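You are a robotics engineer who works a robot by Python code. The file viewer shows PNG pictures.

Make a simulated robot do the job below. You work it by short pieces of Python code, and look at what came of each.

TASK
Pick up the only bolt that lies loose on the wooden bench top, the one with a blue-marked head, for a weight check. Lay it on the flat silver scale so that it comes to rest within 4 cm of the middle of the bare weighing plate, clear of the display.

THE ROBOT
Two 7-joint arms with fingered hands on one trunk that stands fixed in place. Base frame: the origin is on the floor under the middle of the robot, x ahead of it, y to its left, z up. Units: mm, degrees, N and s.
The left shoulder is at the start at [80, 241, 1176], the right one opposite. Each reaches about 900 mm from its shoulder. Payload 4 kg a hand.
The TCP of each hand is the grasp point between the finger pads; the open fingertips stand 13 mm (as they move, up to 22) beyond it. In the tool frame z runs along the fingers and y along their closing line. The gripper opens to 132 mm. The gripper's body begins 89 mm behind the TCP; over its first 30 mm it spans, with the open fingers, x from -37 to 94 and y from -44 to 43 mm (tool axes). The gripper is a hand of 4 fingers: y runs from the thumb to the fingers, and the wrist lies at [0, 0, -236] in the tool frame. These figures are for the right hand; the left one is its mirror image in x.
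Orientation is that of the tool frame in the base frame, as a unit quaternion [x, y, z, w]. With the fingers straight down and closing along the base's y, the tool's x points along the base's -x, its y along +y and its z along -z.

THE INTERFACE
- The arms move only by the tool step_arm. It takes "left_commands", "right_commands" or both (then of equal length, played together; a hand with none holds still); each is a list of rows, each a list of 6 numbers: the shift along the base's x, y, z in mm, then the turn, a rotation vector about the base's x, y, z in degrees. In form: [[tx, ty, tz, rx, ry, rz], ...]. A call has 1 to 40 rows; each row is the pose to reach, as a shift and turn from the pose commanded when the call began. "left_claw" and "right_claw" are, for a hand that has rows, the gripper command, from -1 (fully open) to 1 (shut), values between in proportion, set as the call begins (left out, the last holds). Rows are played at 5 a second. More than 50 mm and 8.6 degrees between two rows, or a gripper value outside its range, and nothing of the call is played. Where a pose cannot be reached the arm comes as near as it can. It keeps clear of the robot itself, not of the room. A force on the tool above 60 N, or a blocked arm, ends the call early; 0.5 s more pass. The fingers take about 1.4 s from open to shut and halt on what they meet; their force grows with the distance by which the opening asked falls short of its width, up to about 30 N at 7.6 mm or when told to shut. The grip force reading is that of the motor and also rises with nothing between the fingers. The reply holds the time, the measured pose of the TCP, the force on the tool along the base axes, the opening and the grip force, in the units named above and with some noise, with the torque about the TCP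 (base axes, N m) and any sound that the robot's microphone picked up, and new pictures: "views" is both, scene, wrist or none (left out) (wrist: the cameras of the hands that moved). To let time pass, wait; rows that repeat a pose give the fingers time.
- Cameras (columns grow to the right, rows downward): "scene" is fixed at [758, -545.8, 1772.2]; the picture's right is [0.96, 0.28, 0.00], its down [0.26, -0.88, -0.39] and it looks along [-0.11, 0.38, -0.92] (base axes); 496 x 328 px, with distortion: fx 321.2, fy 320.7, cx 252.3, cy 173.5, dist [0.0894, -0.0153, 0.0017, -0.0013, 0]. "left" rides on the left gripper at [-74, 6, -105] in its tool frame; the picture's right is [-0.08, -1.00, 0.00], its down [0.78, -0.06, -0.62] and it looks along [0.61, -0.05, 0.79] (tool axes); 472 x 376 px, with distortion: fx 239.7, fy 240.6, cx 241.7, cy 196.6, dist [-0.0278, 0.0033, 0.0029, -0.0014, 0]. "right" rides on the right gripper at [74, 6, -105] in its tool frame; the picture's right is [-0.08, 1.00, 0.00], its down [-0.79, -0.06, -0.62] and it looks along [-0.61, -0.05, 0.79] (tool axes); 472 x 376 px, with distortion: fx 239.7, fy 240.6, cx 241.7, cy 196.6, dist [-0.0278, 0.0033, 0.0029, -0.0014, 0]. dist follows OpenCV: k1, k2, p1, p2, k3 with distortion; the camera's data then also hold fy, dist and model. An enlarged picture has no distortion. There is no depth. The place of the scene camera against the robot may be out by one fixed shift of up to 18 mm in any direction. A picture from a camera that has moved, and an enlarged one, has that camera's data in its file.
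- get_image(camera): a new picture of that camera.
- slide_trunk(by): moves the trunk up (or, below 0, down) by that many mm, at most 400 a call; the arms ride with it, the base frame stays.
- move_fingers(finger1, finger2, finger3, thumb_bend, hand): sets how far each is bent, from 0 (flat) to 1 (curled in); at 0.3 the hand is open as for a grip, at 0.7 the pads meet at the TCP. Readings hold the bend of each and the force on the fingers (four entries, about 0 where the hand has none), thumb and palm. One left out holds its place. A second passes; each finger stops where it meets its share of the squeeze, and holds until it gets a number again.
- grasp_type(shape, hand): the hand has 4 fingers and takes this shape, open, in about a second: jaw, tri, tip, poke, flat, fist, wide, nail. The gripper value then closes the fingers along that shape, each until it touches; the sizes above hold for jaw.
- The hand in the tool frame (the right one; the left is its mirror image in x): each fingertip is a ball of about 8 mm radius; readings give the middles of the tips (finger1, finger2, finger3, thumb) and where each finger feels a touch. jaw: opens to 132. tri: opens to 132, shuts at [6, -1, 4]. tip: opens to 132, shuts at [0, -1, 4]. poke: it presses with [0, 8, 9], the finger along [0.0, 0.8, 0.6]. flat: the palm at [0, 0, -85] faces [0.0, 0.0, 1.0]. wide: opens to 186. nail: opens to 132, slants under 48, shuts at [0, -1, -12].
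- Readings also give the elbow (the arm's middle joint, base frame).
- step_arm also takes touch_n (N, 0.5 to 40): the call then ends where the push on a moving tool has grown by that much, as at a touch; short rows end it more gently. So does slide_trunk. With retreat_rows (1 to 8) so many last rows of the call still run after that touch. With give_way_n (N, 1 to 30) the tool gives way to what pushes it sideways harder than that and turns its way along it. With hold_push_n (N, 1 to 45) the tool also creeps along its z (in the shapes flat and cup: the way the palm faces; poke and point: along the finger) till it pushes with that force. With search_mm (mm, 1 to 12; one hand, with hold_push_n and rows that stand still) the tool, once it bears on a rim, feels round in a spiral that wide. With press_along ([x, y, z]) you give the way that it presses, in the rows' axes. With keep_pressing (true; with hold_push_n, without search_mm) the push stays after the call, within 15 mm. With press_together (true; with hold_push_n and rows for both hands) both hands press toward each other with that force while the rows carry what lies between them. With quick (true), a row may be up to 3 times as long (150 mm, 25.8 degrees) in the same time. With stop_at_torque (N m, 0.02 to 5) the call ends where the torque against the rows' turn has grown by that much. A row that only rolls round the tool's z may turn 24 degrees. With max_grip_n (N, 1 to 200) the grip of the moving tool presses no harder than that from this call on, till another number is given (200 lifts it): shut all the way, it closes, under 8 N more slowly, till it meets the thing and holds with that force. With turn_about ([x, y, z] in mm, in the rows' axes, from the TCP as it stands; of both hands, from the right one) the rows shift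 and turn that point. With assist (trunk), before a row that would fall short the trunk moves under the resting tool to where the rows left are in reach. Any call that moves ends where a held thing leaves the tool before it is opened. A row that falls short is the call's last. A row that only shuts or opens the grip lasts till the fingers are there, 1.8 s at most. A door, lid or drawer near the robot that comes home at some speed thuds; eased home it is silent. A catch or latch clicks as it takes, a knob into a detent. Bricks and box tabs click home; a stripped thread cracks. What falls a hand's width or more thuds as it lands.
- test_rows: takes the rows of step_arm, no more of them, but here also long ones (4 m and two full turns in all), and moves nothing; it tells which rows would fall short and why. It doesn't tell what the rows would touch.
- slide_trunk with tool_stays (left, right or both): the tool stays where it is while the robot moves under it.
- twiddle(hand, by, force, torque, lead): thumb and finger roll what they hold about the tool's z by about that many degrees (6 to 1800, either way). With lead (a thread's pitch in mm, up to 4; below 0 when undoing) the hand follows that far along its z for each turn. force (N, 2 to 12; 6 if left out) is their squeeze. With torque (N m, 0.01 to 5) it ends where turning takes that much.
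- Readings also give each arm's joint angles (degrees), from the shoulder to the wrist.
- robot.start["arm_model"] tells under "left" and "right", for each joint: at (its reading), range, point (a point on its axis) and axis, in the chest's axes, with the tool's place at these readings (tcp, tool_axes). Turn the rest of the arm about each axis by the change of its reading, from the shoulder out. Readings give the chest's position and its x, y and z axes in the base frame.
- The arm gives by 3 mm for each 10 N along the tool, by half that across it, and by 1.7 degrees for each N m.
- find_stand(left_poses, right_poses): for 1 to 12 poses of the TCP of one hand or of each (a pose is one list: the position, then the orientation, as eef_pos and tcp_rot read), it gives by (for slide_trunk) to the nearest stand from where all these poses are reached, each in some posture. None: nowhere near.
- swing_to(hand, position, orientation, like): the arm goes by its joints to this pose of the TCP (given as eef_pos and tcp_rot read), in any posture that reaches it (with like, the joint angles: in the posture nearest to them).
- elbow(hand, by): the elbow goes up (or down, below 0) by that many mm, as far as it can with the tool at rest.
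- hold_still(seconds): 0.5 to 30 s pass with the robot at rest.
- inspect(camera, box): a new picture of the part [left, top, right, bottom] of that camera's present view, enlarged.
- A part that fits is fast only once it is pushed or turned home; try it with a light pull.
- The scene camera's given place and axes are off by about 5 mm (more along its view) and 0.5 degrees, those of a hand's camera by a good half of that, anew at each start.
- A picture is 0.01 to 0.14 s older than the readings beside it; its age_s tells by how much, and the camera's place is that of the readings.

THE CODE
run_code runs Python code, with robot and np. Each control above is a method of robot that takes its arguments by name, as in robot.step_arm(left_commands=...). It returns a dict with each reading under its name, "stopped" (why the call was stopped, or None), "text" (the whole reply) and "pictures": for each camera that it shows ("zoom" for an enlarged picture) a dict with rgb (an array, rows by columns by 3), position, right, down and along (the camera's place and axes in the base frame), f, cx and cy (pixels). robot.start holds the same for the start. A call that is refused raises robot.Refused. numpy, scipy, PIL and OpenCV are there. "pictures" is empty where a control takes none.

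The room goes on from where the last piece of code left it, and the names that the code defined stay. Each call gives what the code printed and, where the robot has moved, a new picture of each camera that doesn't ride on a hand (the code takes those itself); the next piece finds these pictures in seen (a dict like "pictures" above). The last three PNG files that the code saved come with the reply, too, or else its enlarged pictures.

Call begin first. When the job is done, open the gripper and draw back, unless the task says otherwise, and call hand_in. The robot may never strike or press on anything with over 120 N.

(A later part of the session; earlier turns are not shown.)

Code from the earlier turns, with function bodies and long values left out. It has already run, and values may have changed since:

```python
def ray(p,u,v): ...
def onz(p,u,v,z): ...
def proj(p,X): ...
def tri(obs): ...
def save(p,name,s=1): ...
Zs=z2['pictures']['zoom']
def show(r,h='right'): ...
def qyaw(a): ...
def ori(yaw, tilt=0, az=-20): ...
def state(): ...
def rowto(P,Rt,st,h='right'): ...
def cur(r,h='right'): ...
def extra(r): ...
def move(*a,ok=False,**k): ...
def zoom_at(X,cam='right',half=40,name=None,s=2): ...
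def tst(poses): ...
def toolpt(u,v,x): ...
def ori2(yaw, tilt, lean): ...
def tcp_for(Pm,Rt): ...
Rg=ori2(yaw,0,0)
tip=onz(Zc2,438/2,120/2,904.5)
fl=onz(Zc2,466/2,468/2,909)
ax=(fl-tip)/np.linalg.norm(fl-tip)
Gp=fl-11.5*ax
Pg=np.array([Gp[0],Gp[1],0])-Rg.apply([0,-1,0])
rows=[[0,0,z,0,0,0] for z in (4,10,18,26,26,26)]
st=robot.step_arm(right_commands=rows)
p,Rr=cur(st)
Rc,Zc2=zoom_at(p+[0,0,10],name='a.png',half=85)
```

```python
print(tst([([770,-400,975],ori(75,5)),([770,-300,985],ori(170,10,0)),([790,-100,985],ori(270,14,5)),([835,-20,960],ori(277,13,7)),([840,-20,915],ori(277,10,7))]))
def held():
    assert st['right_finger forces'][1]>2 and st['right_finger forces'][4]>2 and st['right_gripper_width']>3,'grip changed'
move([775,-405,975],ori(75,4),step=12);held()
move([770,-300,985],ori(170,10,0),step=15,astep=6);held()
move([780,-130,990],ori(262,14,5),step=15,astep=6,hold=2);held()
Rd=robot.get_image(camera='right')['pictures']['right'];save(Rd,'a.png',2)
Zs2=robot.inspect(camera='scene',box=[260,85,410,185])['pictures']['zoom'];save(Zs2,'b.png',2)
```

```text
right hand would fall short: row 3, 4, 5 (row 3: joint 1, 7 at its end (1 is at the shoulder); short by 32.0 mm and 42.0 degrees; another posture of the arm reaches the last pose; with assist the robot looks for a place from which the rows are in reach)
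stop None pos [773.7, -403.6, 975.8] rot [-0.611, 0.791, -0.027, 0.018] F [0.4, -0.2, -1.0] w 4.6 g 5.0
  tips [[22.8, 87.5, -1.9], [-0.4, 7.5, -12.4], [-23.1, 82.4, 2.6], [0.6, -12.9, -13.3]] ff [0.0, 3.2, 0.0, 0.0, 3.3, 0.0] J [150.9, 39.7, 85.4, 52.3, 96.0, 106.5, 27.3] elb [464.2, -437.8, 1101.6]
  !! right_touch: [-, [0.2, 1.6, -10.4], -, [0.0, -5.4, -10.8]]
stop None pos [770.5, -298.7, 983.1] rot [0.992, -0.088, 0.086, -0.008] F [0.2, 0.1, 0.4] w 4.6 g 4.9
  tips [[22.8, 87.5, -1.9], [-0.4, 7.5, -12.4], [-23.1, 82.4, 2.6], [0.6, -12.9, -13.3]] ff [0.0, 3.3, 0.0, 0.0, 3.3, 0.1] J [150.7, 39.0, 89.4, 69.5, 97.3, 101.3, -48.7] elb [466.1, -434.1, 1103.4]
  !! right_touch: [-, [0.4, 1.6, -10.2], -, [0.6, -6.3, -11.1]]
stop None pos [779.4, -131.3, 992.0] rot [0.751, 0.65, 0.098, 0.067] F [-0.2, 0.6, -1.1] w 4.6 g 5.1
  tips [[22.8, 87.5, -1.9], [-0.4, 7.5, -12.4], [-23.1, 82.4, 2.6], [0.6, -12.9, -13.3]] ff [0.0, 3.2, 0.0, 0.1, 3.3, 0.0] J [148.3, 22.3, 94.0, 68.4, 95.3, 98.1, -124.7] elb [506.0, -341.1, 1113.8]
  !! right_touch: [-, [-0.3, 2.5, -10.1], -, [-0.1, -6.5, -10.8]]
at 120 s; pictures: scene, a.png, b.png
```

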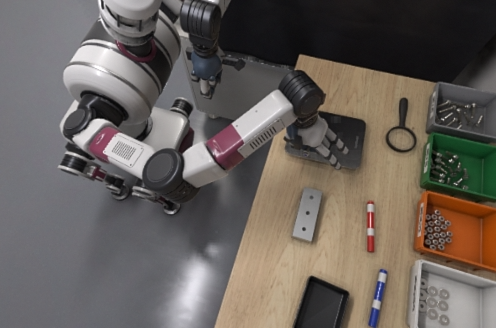

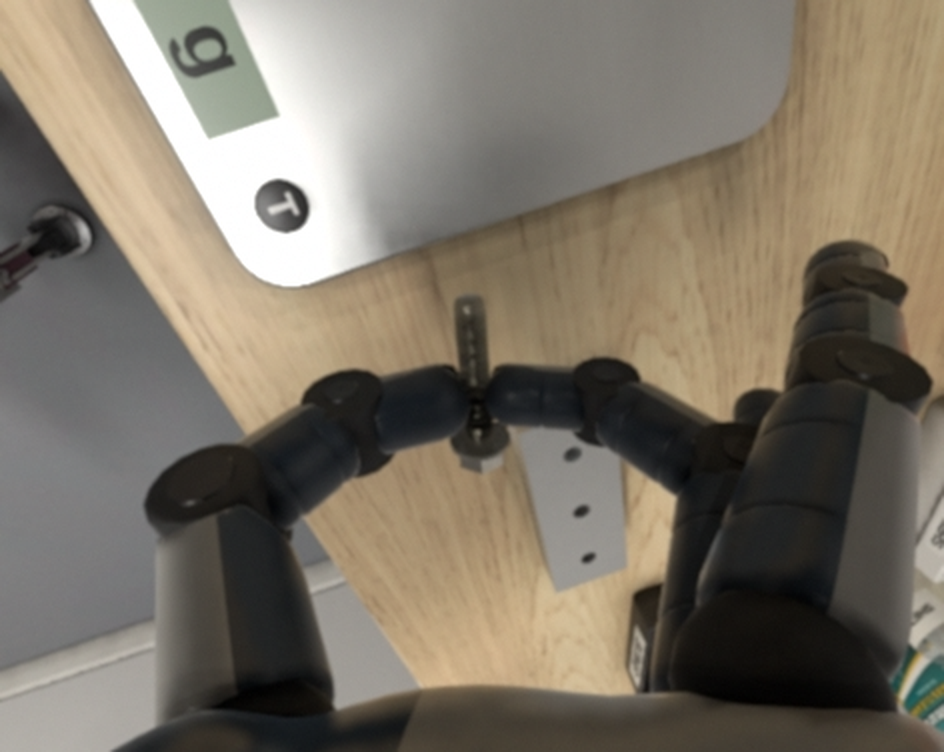

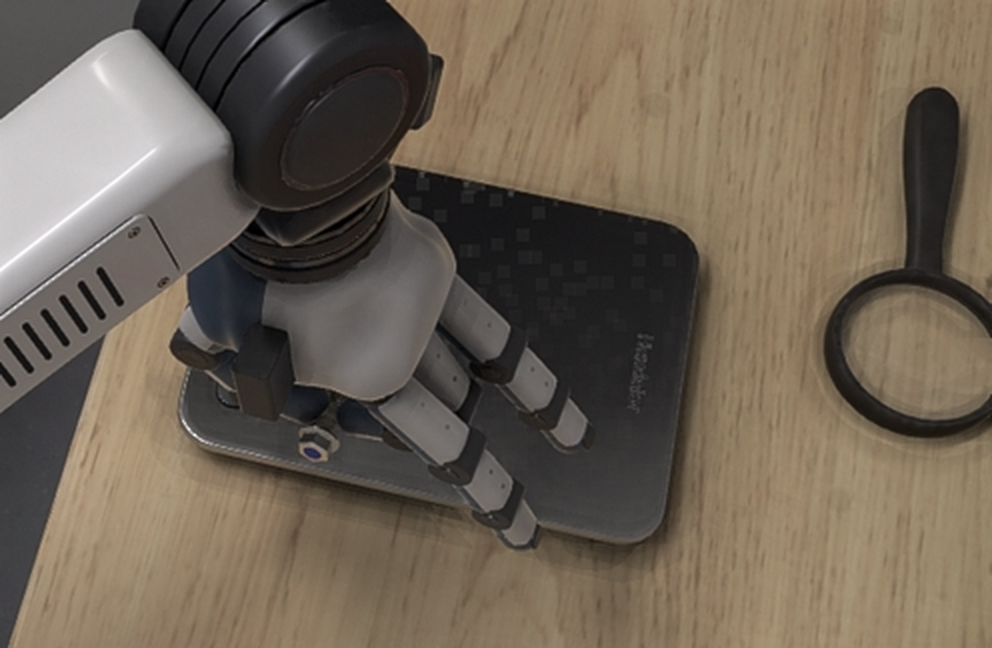

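```python
move([795,10,1000],ori(275,19,10),step=15,hold=2);held()
Re=robot.get_image(camera='right')['pictures']['right'];save(Re,'a.png',2)
```

```text
stop None pos [795.4, 11.9, 996.3] rot [0.665, 0.727, 0.132, 0.105] F [0.0, 0.0, -0.1] w 4.6 g 5.1
  tips [[22.8, 87.5, -1.9], [-0.4, 7.5, -12.4], [-23.1, 82.4, 2.6], [0.6, -12.9, -13.3]] ff [0.0, 3.2, 0.1, 0.0, 3.3, 0.0] J [148.8, 3.3, 93.4, 54.9, 92.2, 92.2, -132.7] elb [522.0, -228.0, 1123.4]
  !! right_touch: [-, [0.5, 2.0, -10.3], -, [0.7, -5.9, -10.7]]
at 123 s; pictures: scene, a.png
```

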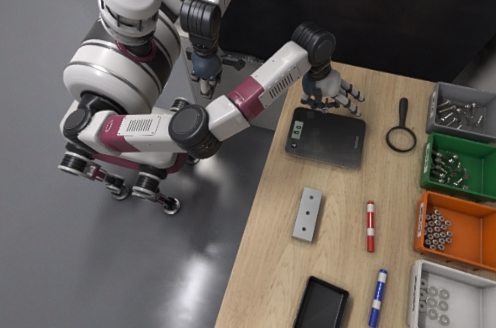

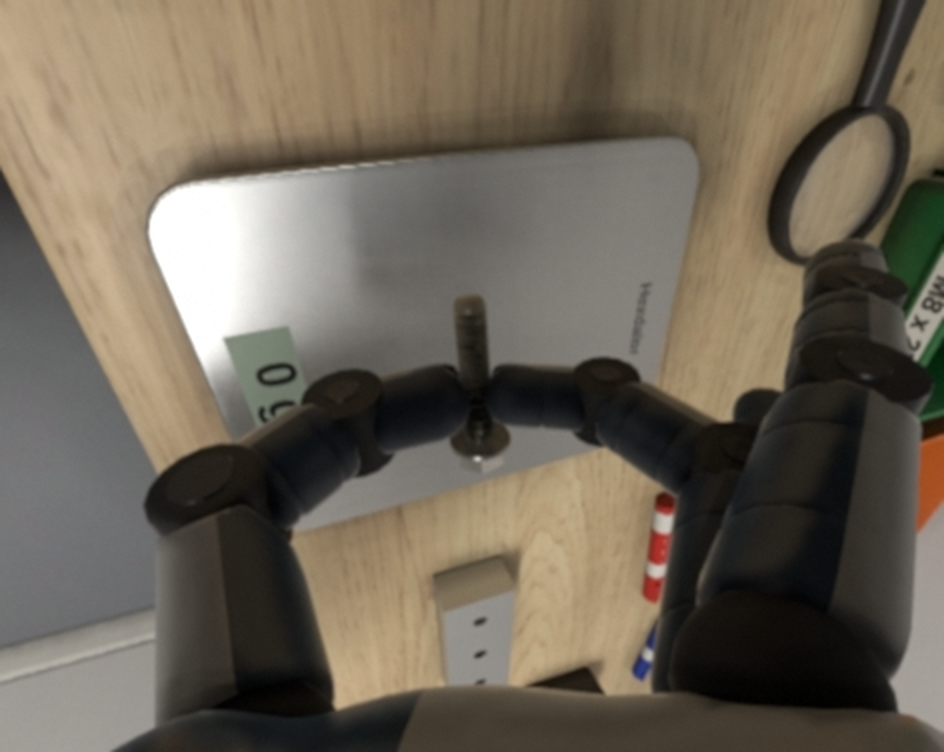

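```python
print('g',tri([(Rd,203/2,52/2),(Re,280/2,412/2)]))
print('T',tri([(Rd,282/2,205/2),(Zs,118,195)]),'disp',tri([(Rd,277/2,116/2),(Zs,136,175)]),tri([(Re,289/2,326/2),(Zs,149,121)]))
for zz in (912,918,924):
    print(zz,'disp near corners',np.round(onz(Rd,210/2,138/2,zz)),np.round(onz(Rd,277/2,116/2,zz)),np.round(onz(Re,223/2,337/2,zz)),np.round(onz(Re,289/2,326/2,zz)))
    print('  -y edge',np.round(onz(Rd,330/2,279/2,zz)),np.round(onz(Rd,730/2,147/2,zz)),'|',np.round(onz(Re,310/2,529/2,zz)),np.round(onz(Re,590/2,451/2,zz)))
    print('  +y edge',np.round(onz(Re,200/2,183/2,zz)),np.round(onz(Re,660/2,139/2,zz)))
    print('  near edge',np.round(onz(Re,155/2,255/2,zz)),np.round(onz(Re,230/2,432/2,zz)),'|',np.round(onz(Rd,90/2,0,zz)),np.round(onz(Rd,230/2,245/2,zz)))
    print('  far edge',np.round(onz(Re,697/2,180/2,zz)),np.round(onz(Re,660/2,390/2,zz)),'|',np.round(onz(Rd,795/2,0,zz)),np.round(onz(Rd,788/2,80/2,zz)))
```

```text
g (array([731.82480066, -44.66516101, 914.75725277]), [0.1, 0.1])
T (array([745.16269088, -87.02360119, 944.79998064]), [5.0, 5.0]) disp (array([755.27059494, -65.91212754, 950.59221196]), [5.8, 5.8]) (array([752.68520731,   2.5217534 , 933.58504227]), [7.0, 7.0])
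912 disp near corners [722. -66. 912.] [744. -65. 912.] [720.  -8. 912.] [744.  -7. 912.]
  -y edge [ 739. -121.  912.] [ 908. -117.  912.] | [ 729. -123.  912.] [ 894. -116.  912.]
  +y edge [728.  47. 912.] [903.  53. 912.]
  near edge [708.  26. 912.] [710. -52. 912.] | [709. -27. 912.] [711. -98. 912.]
  far edge [927.  36. 912.] [936. -81. 912.] | [931. -73. 912.] [932. -98. 912.]
918 disp near corners [723. -66. 918.] [745. -65. 918.] [721.  -5. 918.] [744.  -4. 918.]
  -y edge [ 740. -119.  918.] [ 903. -115.  918.] | [ 730. -116.  918.] [ 890. -110.  918.]
  +y edge [729.  48. 918.] [898.  54. 918.]
  near edge [709.  28. 918.] [711. -48. 918.] | [711. -28. 918.] [713. -97. 918.]
  far edge [922.  37. 918.] [930. -76. 918.] | [926. -72. 918.] [926. -97. 918.]
924 disp near corners [725. -66. 924.] [746. -65. 924.] [722.  -2. 924.] [745.  -2. 924.]
  -y edge [ 741. -117.  924.] [ 899. -113.  924.] | [ 731. -109.  924.] [ 885. -104.  924.]
  +y edge [730.  49. 924.] [894.  55. 924.]
  near edge [711.  29. 924.] [713. -43. 924.] | [713. -29. 924.] [715. -96. 924.]
  far edge [916.  39. 924.] [924. -70. 924.] | [921. -72. 924.] [921. -96. 924.]
at 123 s; pictures: none, as the robot has not moved
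```

```python
Rp=ori2(277,-10.5,0);print(np.round(Rp.as_matrix(),2))
Pp=np.array([829,-35,915+7.3])-Rp.apply([0,-2,-9.3]);print(Pp)
print(tst([(Pp+[-8,0,45],ori2(277,-14,0)),(Pp+[0,0,12],Rp),(Pp-[0,0,6],Rp)]))
move(Pp+[-8,0,45],ori2(277,-14,0),step=12);held()
move(Pp+[0,0,12],Rp,step=6,hold=2,touch_n=3);held()
Re=robot.get_image(camera='right')['pictures']['right'];save(Re,'a.png',2)
Zs2=robot.inspect(camera='scene',box=[260,85,410,185])['pictures']['zoom'];save(Zs2,'b.png',2)
```

```text
[[-0.12  0.98  0.18]
 [ 0.99  0.12  0.02]
 [ 0.    0.18 -0.98]]
[832.63400943 -34.55379975 913.52020041]
every row is in reach
stop None pos [824.2, -35.9, 958.9] rot [0.658, 0.743, 0.088, 0.08] F [0.1, -0.4, -0.2] w 4.6 g 4.7
  tips [[22.8, 87.5, -1.9], [-0.4, 7.5, -12.4], [-23.1, 82.4, 2.6], [0.6, -12.9, -13.3]] ff [0.1, 3.2, 0.0, 0.0, 3.3, 0.0] J [145.3, 3.4, 91.9, 45.3, 93.1, 94.1, -144.7] elb [528.4, -232.0, 1104.8]
  !! right_touch: [-, [-0.3, 1.0, -10.4], -, [0.3, -6.0, -11.0]]
stop None pos [831.9, -33.6, 927.2] rot [0.66, 0.745, 0.073, 0.06] F [1.0, 1.2, -0.4] w 4.6 g 5.1
  tips [[22.8, 87.5, -1.9], [-0.4, 7.5, -12.4], [-23.1, 82.4, 2.6], [0.6, -12.9, -13.3]] ff [0.0, 3.1, 0.1, 0.0, 3.2, 0.0] J [142.4, 0.2, 91.3, 38.3, 93.4, 93.6, -148.5] elb [533.7, -212.5, 1080.1]
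  !! right_touch: [-, [-0.2, 2.5, -9.9], -, [-0.5, -6.4, -10.9]]
at 126 s; pictures: scene, a.png, b.png
```

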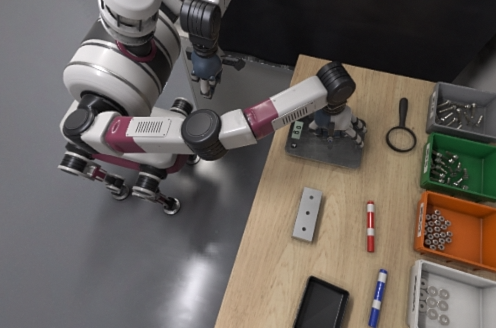

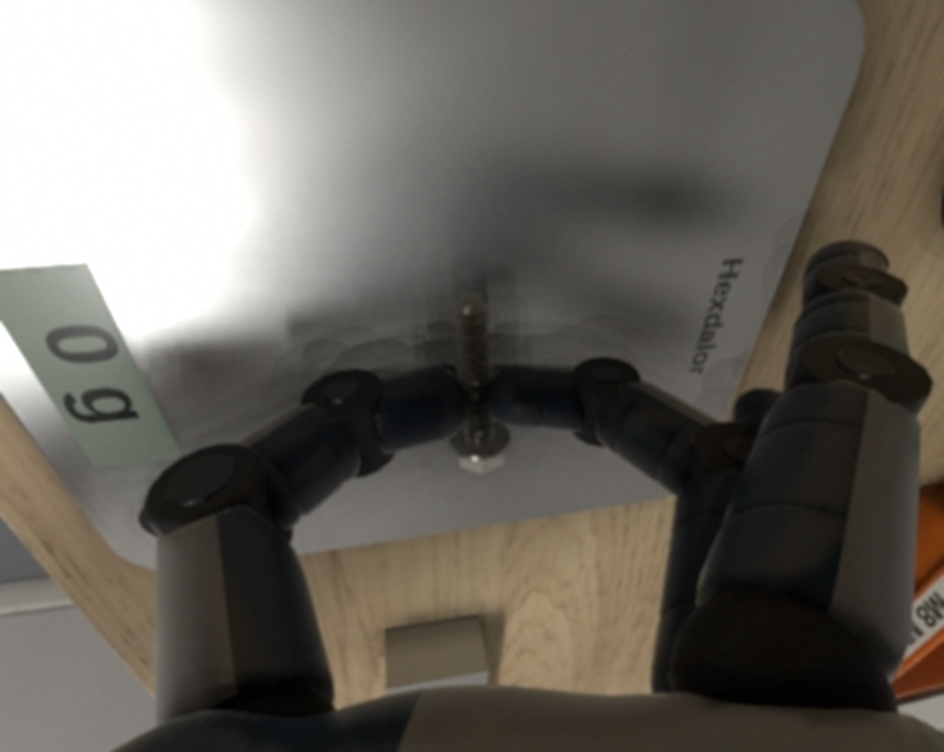

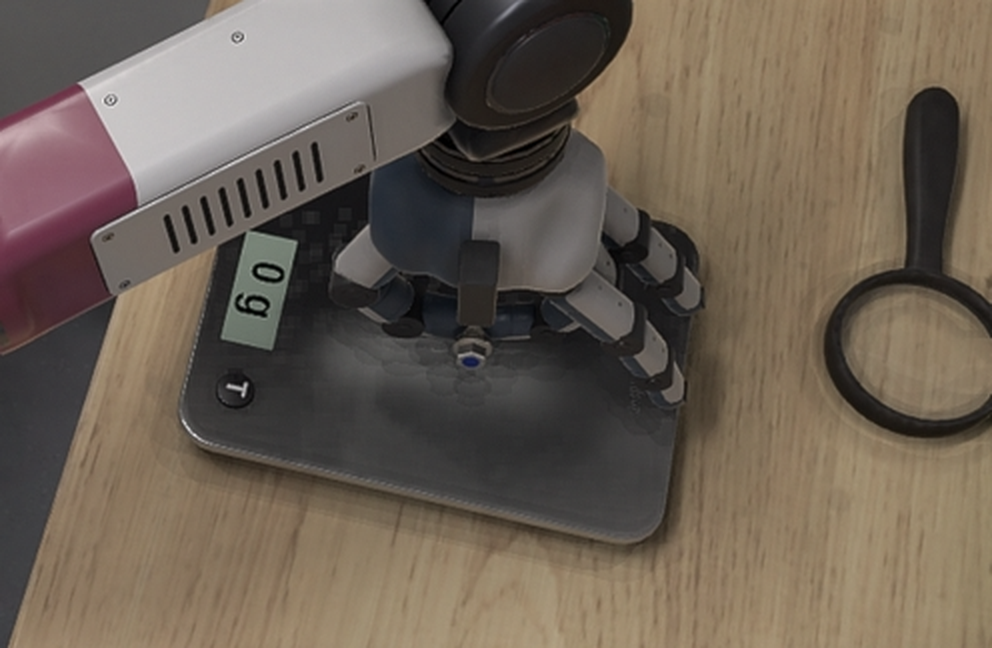

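```python
p,_=cur(st)
move([Pp[0],Pp[1],p[2]-20],Rp,step=1.0,hold=1,touch_n=2,ok=True)
p,Rr=cur(st)
Re,Ze=zoom_at(p+[0,0,10],name='a.png',half=110);save(Re,'c.png',2)
Zs2=robot.inspect(camera='scene',box=[280,105,370,165])['pictures']['zoom'];save(Zs2,'b.png',2)
```

```text
stop stopped in row 13 (right hand): the force on the tool changed by as much as was asked; the commanded pose now lies on the row's line, as far along as the tool got pos [833.2, -35.3, 916.3] rot [0.661, 0.745, 0.068, 0.061] F [0.1, -1.5, 0.2] w 4.6 g 5.3
  tips [[22.8, 87.5, -1.9], [-0.4, 7.5, -12.4], [-23.1, 82.4, 2.6], [0.6, -12.9, -13.3]] ff [0.0, 3.6, 0.0, 0.1, 4.2, 0.0] J [141.5, 0.1, 90.7, 38.2, 93.1, 93.3, -148.7] elb [533.3, -212.6, 1078.2]
  !! right_touch: [-, [0.4, 1.9, -10.2], -, [0.7, -6.9, -10.2]]
  !! stopped in row 13 (right hand): the force on the tool changed by as much as was asked; the commanded pose now lies on the row's line, as far along as the tool got
at 130 s; pictures: scene, a.png, c.png, b.png
```

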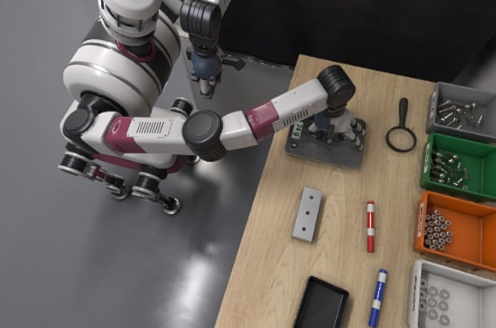

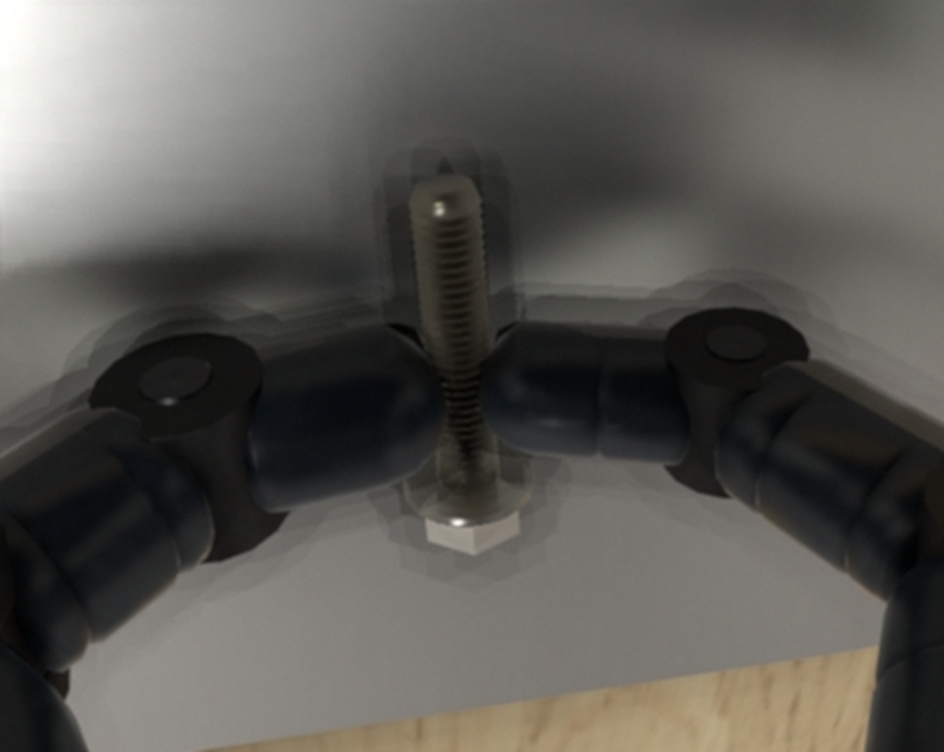

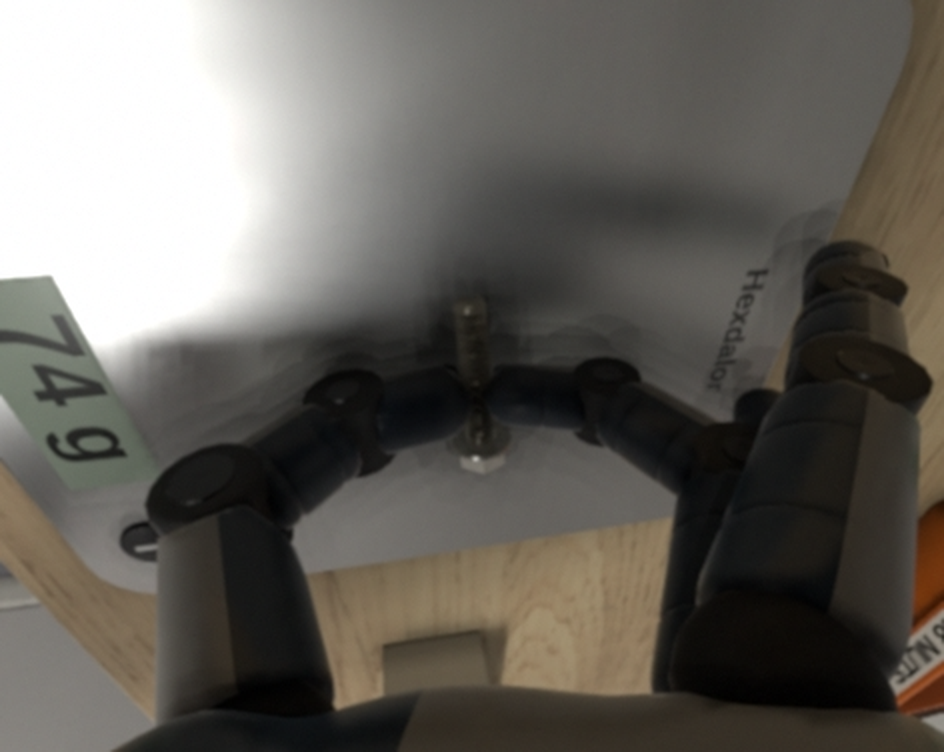

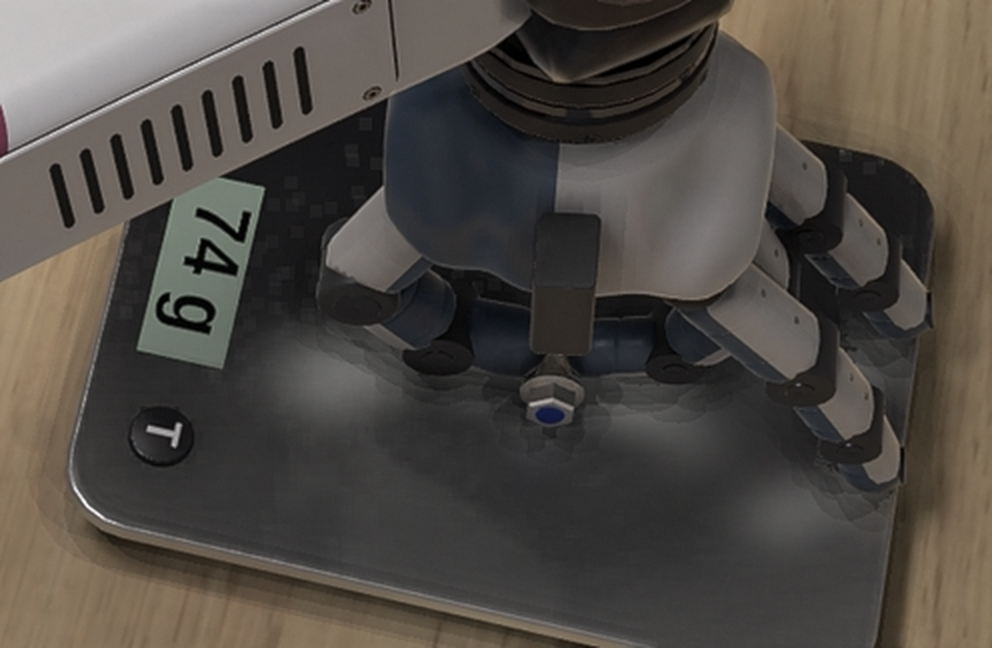

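```python
st=robot.step_arm(right_commands=[[0]*6]*10,right_claw=0.84);show(st);extra(st)
p,Rr=cur(st)
Re,Ze=zoom_at(p+[0,0,10],name='a.png',half=110)
Zs2=robot.inspect(camera='scene',box=[280,105,370,165])['pictures']['zoom'];save(Zs2,'b.png',2)
```

```text
stop None pos [833.2, -35.2, 916.7] rot [0.661, 0.745, 0.068, 0.061] F [-0.1, -0.2, 0.6] w 9.1 g 0.1
  tips [[22.8, 87.5, -1.9], [0.0, 9.6, -10.7], [-23.1, 82.4, 2.6], [-0.3, -15.9, -13.8]] ff [0.1, 0.0, 0.1, 0.0, 1.2, 0.1] J [141.5, 0.1, 90.7, 38.2, 93.1, 93.3, -148.7] elb [533.3, -212.6, 1079.4]
  !! right_touch: [-, -, -, [0.0, -17.8, -4.3]]
at 132 s; pictures: scene, a.png, b.png
```

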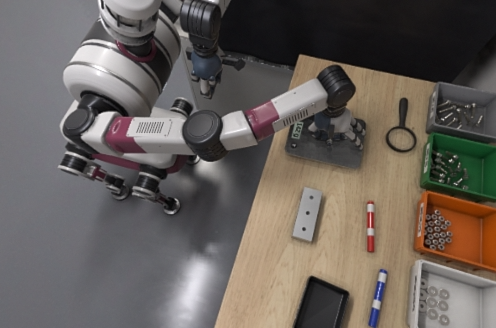

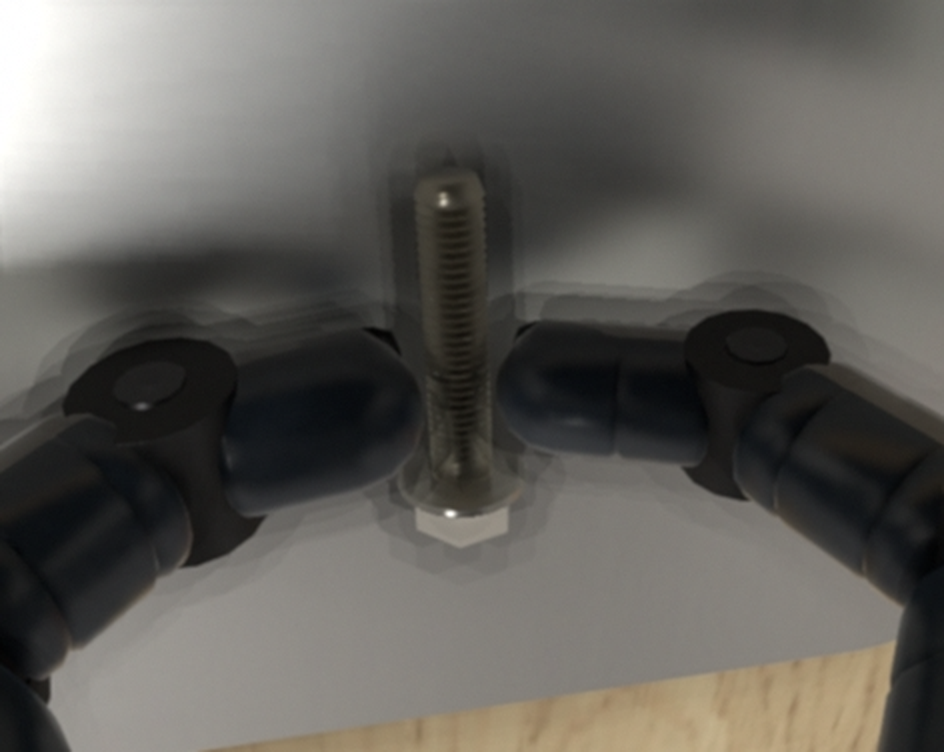

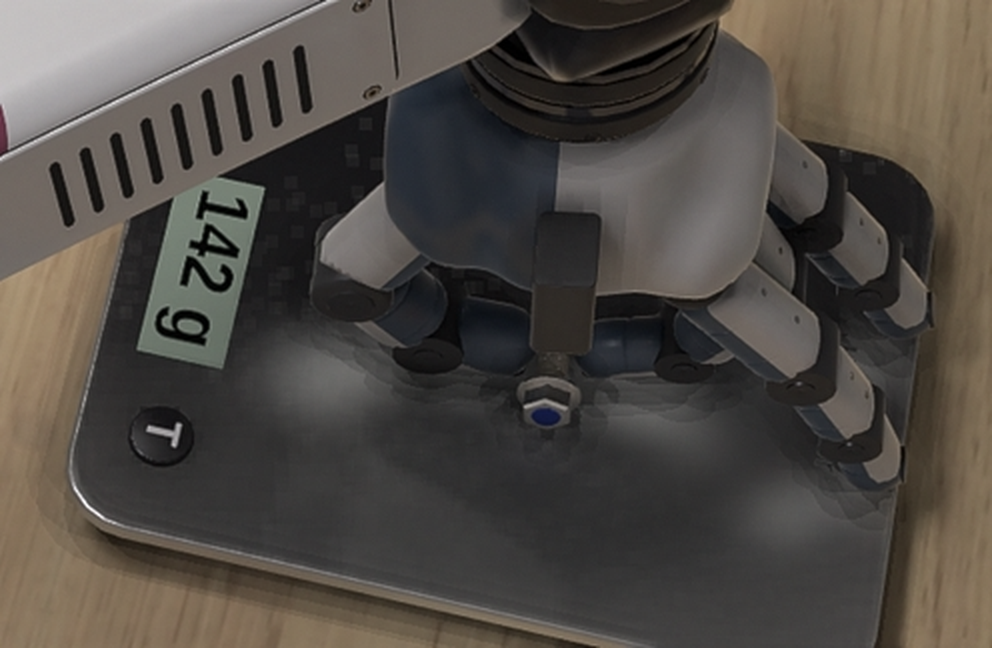

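```python
st=robot.step_arm(right_commands=[[0,0,z,0,0,0] for z in (0.7,1.4,2,2,2,2,2,2)],right_claw=0.68);show(st);extra(st)
p,Rr=cur(st)
Re,Ze=zoom_at(p+[0,0,10],name='a.png',half=110)
move(p+[0,0,16],step=3,hold=1)
move(p+[-12,0,55],ori2(277,-15,0),step=10,hold=2)
st=robot.hold_still(seconds=3);extra(st)
Re=robot.get_image(camera='right')['pictures']['right'];save(Re,'c.png',2)
Zs2=robot.inspect(camera='scene',box=[280,105,370,165])['pictures']['zoom'];save(Zs2,'b.png',2)
```

```text
stop None pos [833.0, -35.0, 919.6] rot [0.661, 0.745, 0.068, 0.061] F [-0.3, -0.4, 1.5] w 22.9 g 0.1
  tips [[22.8, 101.0, -10.8], [-0.2, 18.6, -10.6], [-24.1, 101.7, -12.8], [-0.2, -21.7, -12.1]] ff [0.0, 0.0, 0.0, 0.0, 1.8, 0.0] J [141.7, -0.2, 90.8, 37.5, 93.2, 93.5, -149.1] elb [532.8, -211.2, 1078.0]
  !! right_touch: [-, -, -, [1.0, -24.0, -2.9]]
stop None pos [834.3, -34.9, 933.7] rot [0.661, 0.745, 0.068, 0.061] F [-0.5, -0.2, -0.1] w 21.9 g 0.0
  tips [[22.8, 101.0, -10.8], [-0.2, 18.6, -10.6], [-24.1, 101.7, -12.8], [0.0, -20.6, -12.4]] ff [0.0, 0.0, 0.0, 0.0, 0.0, 0.1] J [143.0, -1.6, 91.1, 34.5, 93.5, 94.7, -150.5] elb [530.9, -202.4, 1086.8]
stop None pos [819.8, -35.6, 974.5] rot [0.656, 0.743, 0.099, 0.085] F [-0.2, -0.4, -0.2] w 21.9 g 0.1
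  tips [[22.8, 101.0, -10.8], [-0.2, 18.6, -10.6], [-24.1, 101.7, -12.8], [0.0, -20.6, -12.4]] ff [0.1, 0.0, 0.0, 0.0, 0.0, 0.1] J [146.7, 4.2, 92.3, 47.1, 93.4, 94.1, -143.8] elb [523.4, -237.3, 1108.8]
at 141 s; pictures: scene, a.png, c.png, b.png
```

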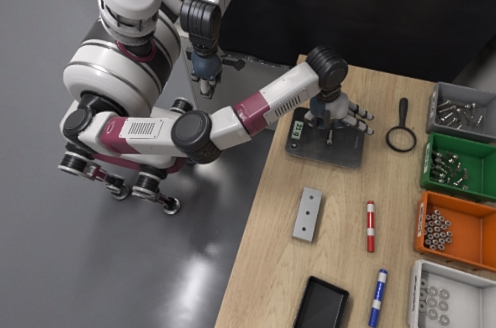

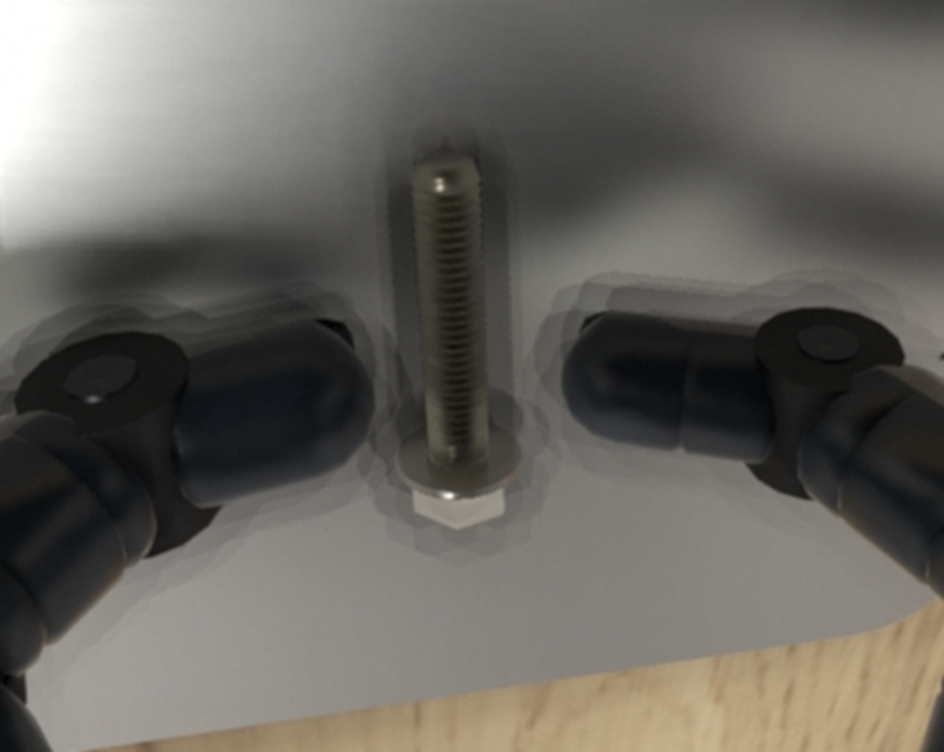

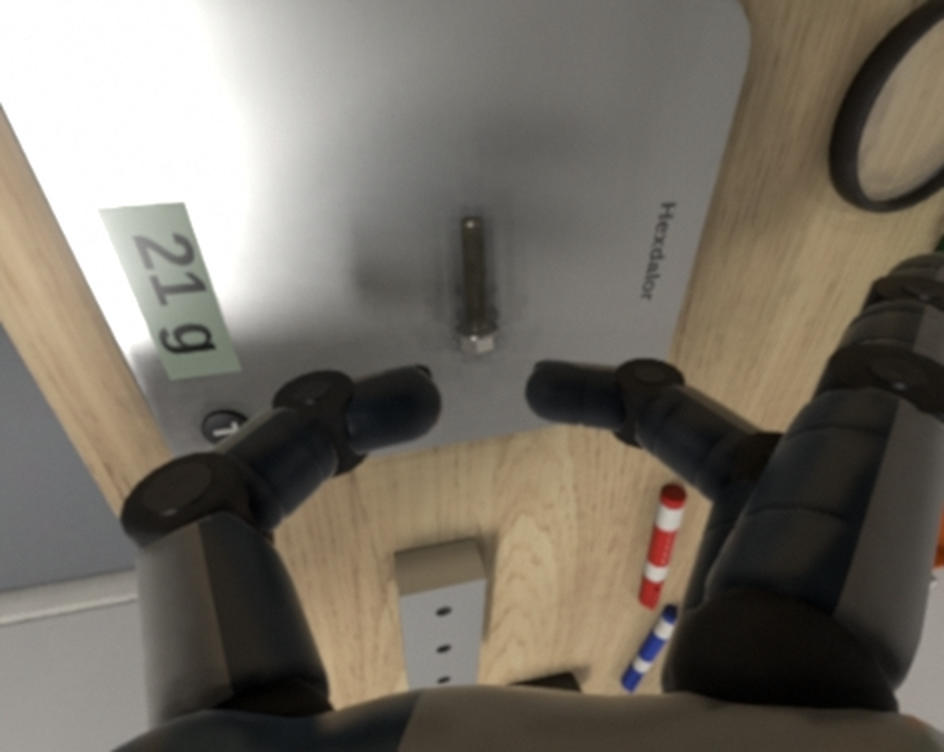

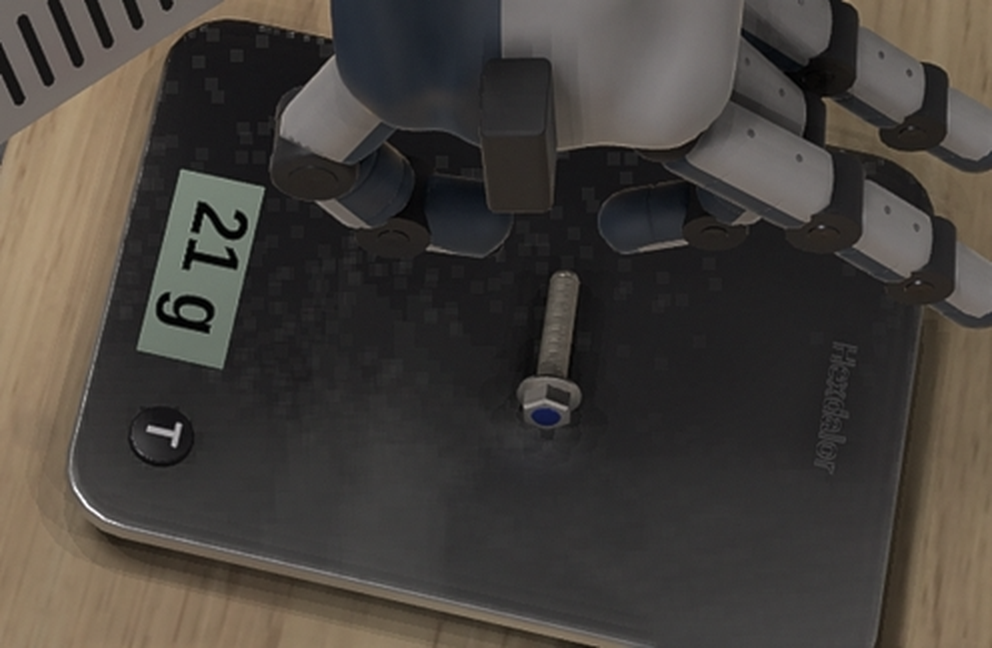

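```python
print('bolt',onz(Re,470/2,222/2,920),onz(Re,477/2,331/2,924.5))
move([770,-140,1010],ori2(265,-15,0),step=20)
move([640,-340,1030],ori(200,10,-10),step=20)
st=robot.step_arm(right_commands=[[0]*6]*8,right_claw=-1);show(st);extra(st)
st=robot.hold_still(seconds=8);extra(st)
Zf=robot.inspect(camera='scene',box=[260,85,410,185])['pictures']['zoom'];save(Zf,'b.png',2)
z3=robot.inspect(camera='scene',box=[200,30,496,328]);save(z3['pictures']['zoom'],'c.png',2)
```

```text
bolt [828.89203567 -13.87917731 920.        ] [831.66246875 -53.43564965 924.5       ]
stop None pos [768.5, -141.0, 1011.3] rot [0.731, 0.67, 0.088, 0.097] F [-0.6, 0.4, 0.5] w 21.9 g 0.1
  tips [[22.8, 101.0, -10.8], [-0.2, 18.6, -10.6], [-24.1, 101.7, -12.8], [0.0, -20.6, -12.4]] ff [0.0, 0.0, 0.1, 0.0, 0.0, 0.0] J [151.5, 22.9, 92.5, 70.5, 95.5, 100.0, -127.1] elb [497.2, -347.3, 1129.1]
stop None pos [642.3, -337.9, 1029.1] rot [0.981, 0.174, 0.083, 0.03] F [0.2, 0.5, 0.6] w 21.9 g 0.0
  tips [[22.8, 101.0, -10.8], [-0.2, 18.6, -10.6], [-24.1, 101.7, -12.8], [0.0, -20.6, -12.4]] ff [0.1, 0.0, 0.1, 0.1, 0.0, 0.0] J [159.6, 55.8, 92.0, 95.0, 103.8, 110.5, -68.9] elb [384.9, -506.1, 1109.0]
stop None pos [641.9, -337.8, 1029.5] rot [0.981, 0.175, 0.084, 0.031] F [-0.1, -0.1, -0.6] w 131.2 g 0.0
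  tips [[22.8, 101.0, -10.8], [-0.7, 73.1, 4.9], [-24.1, 101.7, -12.8], [-0.4, -75.5, 2.8]] ff [0.0, 0.1, 0.1, 0.1, 0.1, 0.0] J [159.7, 55.8, 92.0, 95.0, 103.8, 110.6, -68.9] elb [384.9, -506.1, 1109.0]
at 156 s; pictures: scene, b.png, c.png
```

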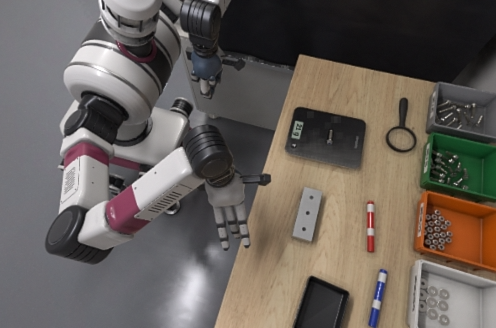

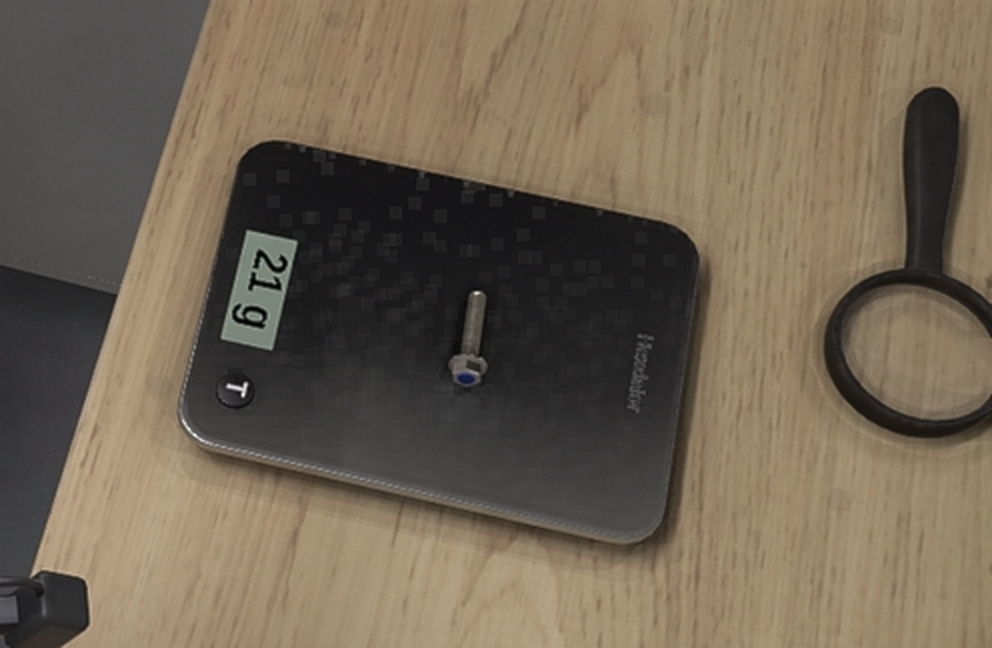

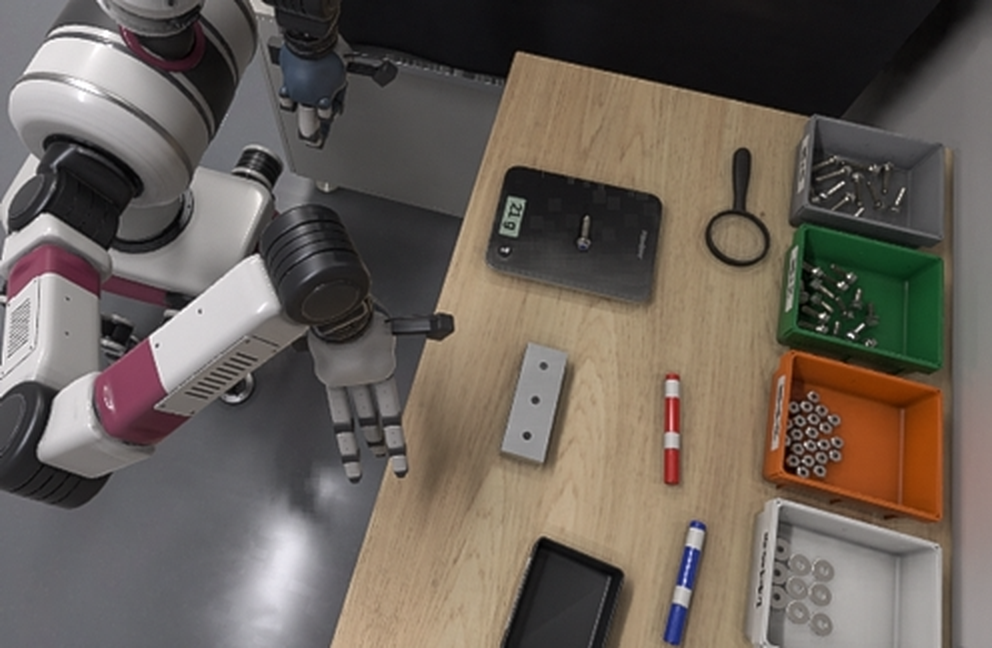

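```python
st=robot.grasp_type(shape='jaw',hand='left');show(st,'left');extra(st)
Zf2=robot.inspect(camera='scene',box=[260,85,410,185])['pictures']['zoom'];save(Zf2,'b.png',2)
C=np.mean([onz(Zf2,u,v,915) for u,v in ((120,68),(353,113),(329,275),(85,218))],0)
B=onz(Zf2,471/2,340/2,922);print(C,B,np.linalg.norm((B-C)[:2]))
```

```text
stop None pos [467.1, -20.2, 1000.4] rot [0.001, 1.0, 0.0, -0.011] F [0.6, 0.0, 0.7] w 131.1 g 0.1
  tips [[-22.8, 59.3, 9.6], [0.0, 61.6, 10.7], [22.5, 57.7, 10.5], [-0.1, -70.8, 5.2]] ff [0.0, 0.0, 0.0, 0.0, 0.0, 0.1] J [166.5, 14.1, 93.0, 104.8, 131.6, 91.9, 2.4] elb [461.4, 290.7, 1208.0]
[835.21297421 -14.9431332  915.        ] [848.46166504 -20.07607865 922.        ] 14.208270038785452
at 157 s; pictures: scene, b.png
```

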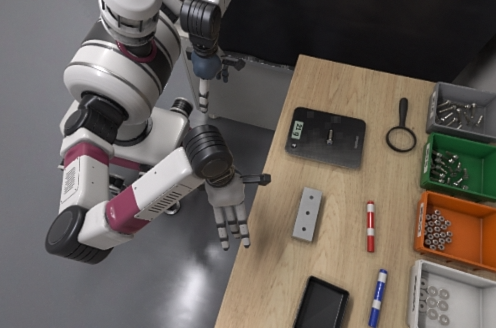

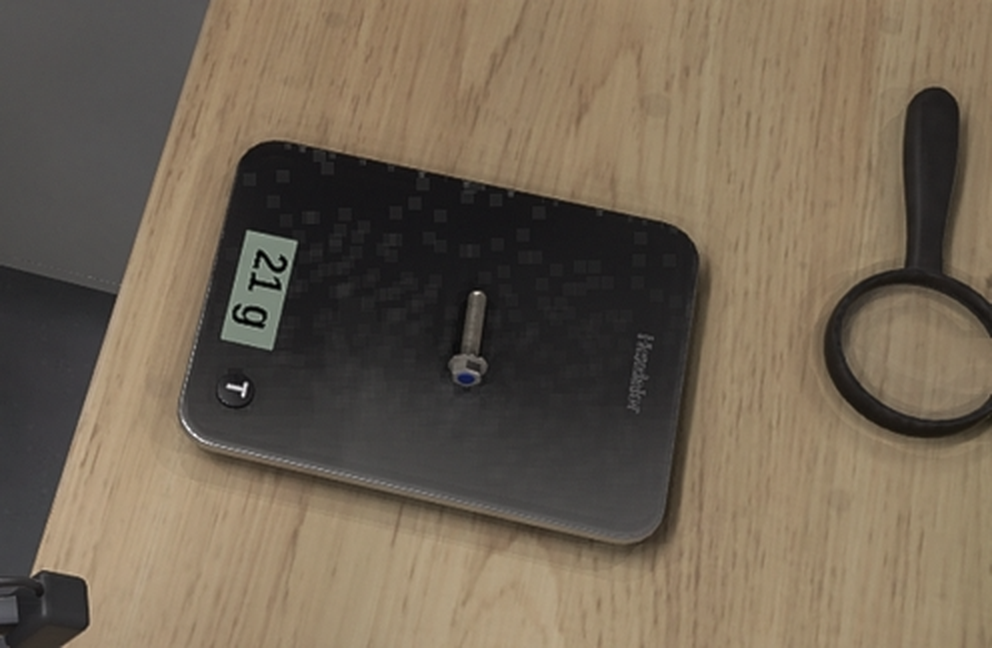

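Request:
hand_in()

```text
Handed in.
```

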